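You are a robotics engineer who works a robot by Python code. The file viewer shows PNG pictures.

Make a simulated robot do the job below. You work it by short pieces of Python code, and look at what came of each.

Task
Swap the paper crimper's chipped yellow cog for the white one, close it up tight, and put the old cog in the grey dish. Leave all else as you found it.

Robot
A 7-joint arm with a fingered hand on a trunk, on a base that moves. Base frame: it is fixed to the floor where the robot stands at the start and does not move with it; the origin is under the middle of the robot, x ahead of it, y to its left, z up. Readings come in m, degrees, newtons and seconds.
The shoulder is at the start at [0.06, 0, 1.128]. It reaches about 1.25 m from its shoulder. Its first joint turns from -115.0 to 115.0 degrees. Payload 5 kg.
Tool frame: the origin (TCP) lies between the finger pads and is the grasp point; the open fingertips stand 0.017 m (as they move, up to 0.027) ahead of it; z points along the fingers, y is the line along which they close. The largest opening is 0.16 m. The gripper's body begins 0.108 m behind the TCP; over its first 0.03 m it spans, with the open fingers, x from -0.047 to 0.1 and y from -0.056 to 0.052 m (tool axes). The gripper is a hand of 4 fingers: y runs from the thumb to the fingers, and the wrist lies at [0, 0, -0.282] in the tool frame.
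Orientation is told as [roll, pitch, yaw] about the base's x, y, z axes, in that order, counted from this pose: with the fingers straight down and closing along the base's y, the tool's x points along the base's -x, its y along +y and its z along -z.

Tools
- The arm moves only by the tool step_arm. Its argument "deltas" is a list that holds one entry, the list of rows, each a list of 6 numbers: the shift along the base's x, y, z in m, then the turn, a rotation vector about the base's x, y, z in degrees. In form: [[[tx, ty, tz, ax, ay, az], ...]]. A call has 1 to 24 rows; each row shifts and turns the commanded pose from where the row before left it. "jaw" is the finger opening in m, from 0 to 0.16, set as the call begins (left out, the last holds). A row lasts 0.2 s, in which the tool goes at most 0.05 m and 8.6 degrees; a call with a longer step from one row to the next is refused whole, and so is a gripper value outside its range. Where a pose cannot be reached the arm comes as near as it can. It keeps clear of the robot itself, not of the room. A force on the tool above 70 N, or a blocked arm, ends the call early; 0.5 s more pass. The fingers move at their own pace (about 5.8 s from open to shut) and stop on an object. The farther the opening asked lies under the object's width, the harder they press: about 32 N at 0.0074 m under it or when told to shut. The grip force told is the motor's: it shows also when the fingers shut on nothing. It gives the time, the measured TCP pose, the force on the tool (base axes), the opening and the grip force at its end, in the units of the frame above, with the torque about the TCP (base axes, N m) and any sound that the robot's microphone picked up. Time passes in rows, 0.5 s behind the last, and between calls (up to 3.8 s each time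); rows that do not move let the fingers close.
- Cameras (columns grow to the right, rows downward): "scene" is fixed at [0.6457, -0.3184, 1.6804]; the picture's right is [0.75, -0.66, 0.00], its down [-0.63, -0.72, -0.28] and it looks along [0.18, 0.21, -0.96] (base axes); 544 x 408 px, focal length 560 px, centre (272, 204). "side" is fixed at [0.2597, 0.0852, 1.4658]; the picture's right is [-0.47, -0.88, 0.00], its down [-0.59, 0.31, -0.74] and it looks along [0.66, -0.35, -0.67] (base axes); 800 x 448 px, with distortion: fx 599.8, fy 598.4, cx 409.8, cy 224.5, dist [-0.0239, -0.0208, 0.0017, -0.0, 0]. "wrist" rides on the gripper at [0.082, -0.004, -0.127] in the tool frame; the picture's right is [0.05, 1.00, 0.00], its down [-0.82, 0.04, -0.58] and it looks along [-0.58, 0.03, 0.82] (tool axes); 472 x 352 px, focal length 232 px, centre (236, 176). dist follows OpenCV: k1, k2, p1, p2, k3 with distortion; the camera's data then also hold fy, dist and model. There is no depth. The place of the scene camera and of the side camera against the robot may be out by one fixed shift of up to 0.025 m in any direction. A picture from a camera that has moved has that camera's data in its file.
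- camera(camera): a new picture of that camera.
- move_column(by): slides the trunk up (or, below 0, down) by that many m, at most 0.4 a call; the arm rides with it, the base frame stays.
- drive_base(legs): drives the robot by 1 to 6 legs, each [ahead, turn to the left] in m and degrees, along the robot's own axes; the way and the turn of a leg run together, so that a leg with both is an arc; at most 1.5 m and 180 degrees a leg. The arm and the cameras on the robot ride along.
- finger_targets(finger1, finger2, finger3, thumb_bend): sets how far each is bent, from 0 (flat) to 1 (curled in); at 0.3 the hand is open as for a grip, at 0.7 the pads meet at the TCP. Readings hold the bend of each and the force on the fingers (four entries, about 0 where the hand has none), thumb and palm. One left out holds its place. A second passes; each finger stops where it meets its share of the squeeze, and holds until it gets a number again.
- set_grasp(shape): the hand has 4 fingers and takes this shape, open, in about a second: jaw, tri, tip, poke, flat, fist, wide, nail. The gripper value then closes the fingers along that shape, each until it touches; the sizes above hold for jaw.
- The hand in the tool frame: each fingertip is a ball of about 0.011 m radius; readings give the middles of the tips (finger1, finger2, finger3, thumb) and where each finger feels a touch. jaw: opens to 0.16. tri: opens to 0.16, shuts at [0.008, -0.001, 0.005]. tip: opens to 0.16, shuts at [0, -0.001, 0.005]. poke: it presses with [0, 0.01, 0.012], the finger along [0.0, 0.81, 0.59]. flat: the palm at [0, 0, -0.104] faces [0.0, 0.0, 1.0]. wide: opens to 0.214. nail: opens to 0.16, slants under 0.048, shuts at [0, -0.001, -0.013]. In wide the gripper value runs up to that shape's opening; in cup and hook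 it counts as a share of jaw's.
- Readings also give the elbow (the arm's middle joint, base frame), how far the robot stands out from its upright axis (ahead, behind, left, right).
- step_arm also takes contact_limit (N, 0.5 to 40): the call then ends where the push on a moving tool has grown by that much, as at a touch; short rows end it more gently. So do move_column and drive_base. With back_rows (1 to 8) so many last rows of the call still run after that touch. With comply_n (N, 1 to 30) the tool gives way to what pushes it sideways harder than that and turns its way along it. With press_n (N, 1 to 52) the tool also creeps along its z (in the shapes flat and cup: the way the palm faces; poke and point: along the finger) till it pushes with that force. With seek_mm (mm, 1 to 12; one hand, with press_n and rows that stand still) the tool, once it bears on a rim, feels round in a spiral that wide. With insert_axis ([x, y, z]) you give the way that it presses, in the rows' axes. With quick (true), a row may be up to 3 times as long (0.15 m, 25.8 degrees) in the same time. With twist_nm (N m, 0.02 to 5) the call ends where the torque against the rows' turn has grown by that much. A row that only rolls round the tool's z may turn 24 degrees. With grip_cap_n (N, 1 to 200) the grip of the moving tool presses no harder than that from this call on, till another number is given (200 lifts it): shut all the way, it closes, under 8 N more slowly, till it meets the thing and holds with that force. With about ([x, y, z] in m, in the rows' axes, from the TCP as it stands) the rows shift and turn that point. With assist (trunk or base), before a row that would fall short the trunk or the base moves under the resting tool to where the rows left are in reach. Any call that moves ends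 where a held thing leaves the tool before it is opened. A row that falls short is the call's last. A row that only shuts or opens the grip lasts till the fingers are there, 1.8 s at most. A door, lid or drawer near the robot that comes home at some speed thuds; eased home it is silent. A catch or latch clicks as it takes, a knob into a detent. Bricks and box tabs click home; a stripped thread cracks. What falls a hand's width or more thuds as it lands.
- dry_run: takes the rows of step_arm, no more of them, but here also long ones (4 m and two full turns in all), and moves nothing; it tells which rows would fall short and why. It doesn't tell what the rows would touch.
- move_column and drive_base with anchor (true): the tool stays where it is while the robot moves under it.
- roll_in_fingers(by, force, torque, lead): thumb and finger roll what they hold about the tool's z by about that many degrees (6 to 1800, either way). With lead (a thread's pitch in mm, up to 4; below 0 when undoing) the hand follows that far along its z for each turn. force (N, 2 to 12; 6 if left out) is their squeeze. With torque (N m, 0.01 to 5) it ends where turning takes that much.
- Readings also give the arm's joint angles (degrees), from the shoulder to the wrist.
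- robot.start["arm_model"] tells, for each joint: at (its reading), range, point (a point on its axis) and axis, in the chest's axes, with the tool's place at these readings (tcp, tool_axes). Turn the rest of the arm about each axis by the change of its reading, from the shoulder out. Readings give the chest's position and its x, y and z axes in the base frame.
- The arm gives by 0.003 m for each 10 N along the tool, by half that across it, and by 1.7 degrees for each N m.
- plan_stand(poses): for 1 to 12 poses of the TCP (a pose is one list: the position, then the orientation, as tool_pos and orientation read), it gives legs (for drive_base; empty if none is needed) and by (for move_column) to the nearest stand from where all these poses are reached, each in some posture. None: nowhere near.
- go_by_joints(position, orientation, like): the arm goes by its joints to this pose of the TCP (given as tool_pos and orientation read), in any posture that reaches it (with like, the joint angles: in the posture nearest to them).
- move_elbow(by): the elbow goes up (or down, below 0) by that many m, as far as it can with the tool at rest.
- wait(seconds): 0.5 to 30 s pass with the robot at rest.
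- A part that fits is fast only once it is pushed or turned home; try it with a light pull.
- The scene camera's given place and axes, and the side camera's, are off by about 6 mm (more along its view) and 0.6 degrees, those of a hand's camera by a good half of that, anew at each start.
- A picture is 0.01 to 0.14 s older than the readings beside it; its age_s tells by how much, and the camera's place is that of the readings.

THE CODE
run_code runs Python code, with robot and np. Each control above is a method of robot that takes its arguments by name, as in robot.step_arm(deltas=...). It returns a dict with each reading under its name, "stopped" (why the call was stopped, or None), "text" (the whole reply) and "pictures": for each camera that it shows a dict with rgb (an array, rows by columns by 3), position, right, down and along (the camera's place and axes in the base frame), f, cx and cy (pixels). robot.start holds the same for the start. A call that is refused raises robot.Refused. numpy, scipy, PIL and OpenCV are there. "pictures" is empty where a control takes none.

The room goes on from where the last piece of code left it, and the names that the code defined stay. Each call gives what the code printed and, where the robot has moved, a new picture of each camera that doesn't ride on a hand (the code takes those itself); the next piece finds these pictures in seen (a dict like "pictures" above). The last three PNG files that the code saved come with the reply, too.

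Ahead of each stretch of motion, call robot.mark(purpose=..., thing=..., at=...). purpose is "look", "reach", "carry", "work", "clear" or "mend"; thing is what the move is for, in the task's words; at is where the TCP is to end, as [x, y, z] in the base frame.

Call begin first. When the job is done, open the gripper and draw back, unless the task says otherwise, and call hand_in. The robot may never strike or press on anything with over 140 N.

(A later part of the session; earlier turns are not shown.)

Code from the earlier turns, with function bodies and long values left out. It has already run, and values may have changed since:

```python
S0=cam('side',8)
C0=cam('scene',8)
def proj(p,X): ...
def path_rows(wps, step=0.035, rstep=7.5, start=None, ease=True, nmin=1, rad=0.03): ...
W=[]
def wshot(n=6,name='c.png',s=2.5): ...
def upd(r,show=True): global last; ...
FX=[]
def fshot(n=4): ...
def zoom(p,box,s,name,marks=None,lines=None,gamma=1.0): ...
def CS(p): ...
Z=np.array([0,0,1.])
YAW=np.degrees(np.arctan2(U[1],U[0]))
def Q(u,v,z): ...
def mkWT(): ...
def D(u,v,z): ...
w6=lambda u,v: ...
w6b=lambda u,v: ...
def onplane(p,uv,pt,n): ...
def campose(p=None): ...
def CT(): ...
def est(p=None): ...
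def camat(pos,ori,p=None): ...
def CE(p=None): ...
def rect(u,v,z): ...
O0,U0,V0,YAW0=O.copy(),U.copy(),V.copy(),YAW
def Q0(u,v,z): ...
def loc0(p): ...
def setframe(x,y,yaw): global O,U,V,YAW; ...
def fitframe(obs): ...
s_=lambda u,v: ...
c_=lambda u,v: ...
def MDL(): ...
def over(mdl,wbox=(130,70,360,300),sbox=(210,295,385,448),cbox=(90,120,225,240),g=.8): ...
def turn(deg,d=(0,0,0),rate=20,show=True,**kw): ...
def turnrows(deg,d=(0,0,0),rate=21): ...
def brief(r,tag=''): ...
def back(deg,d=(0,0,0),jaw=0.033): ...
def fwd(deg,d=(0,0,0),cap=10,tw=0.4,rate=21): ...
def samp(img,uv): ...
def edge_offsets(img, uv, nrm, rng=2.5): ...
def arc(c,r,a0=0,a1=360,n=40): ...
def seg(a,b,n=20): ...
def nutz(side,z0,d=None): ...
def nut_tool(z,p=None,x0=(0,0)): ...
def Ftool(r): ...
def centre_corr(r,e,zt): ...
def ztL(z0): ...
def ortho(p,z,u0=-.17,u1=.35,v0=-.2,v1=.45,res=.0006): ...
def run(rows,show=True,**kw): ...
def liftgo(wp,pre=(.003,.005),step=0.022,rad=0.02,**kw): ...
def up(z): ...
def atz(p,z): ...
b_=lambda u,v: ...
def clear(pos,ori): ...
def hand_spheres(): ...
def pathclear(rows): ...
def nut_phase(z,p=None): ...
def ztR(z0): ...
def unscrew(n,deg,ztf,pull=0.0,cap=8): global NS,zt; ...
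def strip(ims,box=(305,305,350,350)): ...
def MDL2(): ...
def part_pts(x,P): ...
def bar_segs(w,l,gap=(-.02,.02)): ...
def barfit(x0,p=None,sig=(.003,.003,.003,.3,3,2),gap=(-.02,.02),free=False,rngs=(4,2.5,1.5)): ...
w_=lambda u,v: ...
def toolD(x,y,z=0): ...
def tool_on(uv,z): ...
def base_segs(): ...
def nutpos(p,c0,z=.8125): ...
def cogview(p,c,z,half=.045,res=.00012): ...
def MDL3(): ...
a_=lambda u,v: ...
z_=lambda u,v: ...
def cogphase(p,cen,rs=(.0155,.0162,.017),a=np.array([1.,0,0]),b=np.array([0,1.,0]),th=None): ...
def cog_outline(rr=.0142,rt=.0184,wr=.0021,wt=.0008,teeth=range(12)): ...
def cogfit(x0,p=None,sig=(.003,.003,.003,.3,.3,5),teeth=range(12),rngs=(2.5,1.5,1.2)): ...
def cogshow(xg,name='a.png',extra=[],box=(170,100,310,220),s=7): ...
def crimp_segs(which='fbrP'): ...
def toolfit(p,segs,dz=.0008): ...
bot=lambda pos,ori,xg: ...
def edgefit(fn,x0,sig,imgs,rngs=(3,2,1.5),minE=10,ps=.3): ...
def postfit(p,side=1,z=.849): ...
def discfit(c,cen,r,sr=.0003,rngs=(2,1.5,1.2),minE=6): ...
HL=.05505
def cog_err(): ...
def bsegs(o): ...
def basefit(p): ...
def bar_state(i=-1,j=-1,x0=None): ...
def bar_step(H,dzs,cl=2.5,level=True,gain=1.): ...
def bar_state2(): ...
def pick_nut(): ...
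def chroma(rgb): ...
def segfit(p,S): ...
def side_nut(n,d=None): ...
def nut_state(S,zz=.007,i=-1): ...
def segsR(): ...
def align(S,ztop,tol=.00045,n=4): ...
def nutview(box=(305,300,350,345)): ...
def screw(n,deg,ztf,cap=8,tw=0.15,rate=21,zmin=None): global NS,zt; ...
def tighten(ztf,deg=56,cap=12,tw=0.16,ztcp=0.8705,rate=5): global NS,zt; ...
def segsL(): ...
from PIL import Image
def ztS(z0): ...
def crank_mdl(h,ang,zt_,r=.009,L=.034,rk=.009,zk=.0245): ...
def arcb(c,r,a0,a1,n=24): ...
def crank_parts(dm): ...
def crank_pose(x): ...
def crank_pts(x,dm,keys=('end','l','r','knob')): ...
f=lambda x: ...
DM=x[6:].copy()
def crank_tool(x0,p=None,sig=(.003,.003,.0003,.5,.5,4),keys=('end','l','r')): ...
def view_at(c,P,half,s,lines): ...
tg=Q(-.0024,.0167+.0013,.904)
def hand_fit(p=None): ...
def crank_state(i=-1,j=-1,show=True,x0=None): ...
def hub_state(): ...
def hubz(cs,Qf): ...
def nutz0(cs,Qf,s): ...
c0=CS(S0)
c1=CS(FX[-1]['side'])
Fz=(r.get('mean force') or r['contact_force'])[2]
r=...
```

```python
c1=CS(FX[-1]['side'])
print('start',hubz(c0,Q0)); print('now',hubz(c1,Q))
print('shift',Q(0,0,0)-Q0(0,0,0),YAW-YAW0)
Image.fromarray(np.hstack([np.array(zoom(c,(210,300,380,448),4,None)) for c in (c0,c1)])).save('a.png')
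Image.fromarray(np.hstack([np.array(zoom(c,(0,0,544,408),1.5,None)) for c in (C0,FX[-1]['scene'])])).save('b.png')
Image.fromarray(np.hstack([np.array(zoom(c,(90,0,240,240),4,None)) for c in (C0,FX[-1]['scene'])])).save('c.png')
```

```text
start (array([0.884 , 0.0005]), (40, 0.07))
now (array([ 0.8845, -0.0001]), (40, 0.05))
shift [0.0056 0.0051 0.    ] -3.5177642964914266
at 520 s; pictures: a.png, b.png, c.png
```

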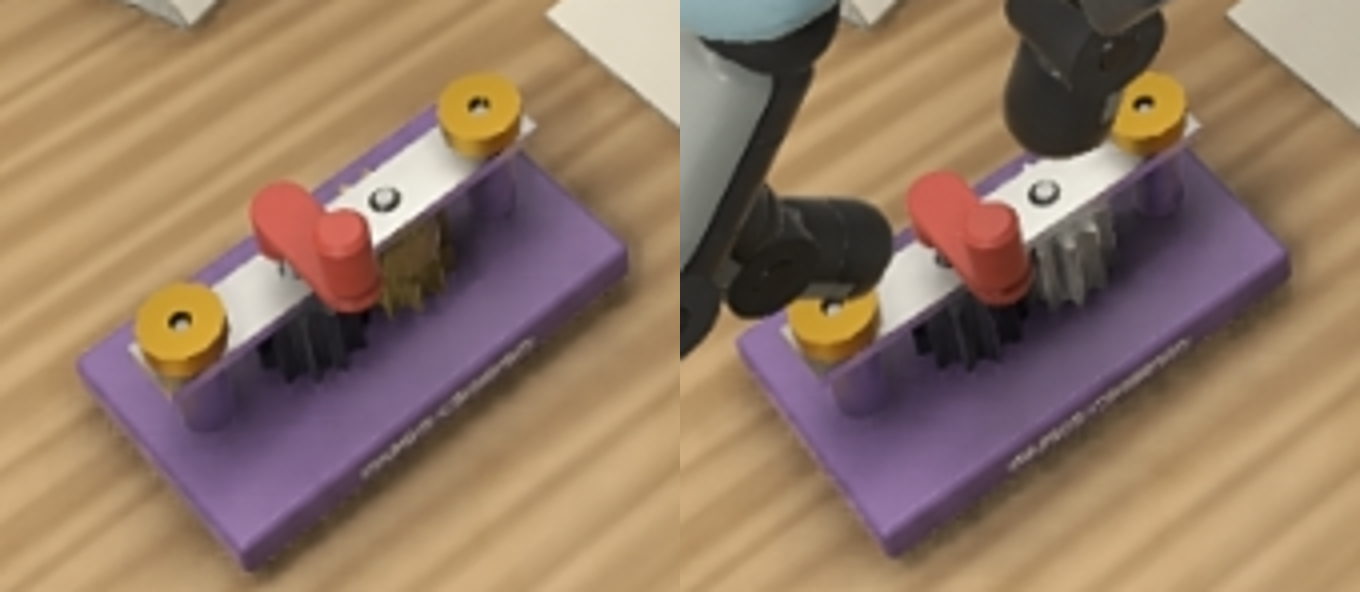

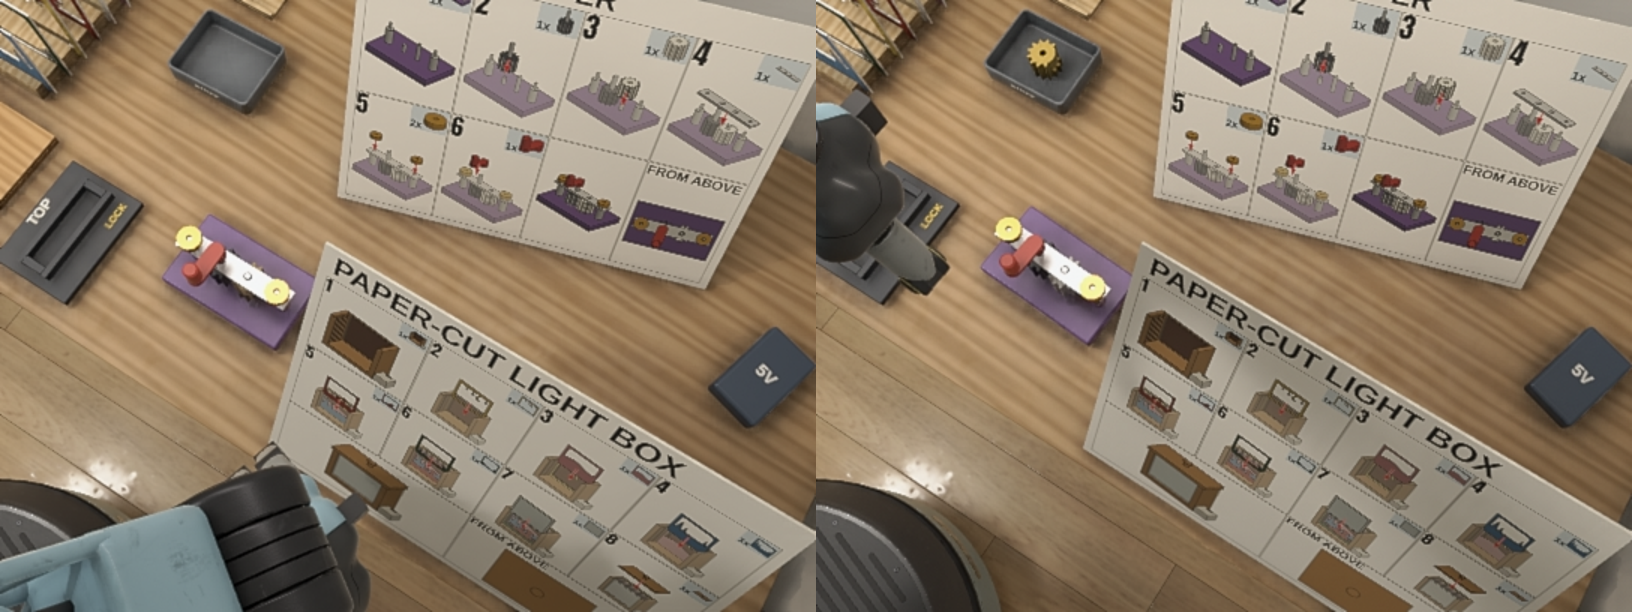

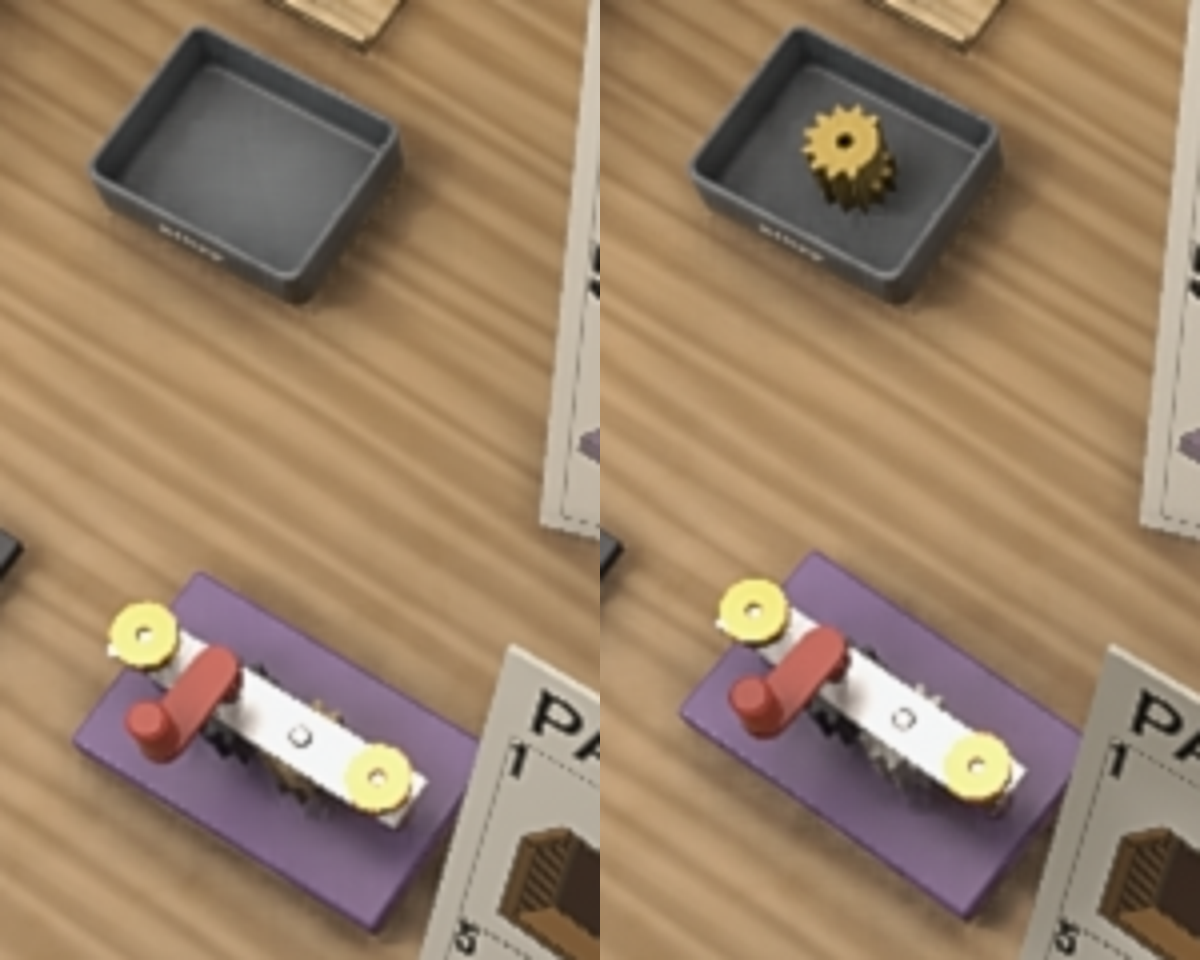

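Request:
hand_in()

```text
Handed in.
```

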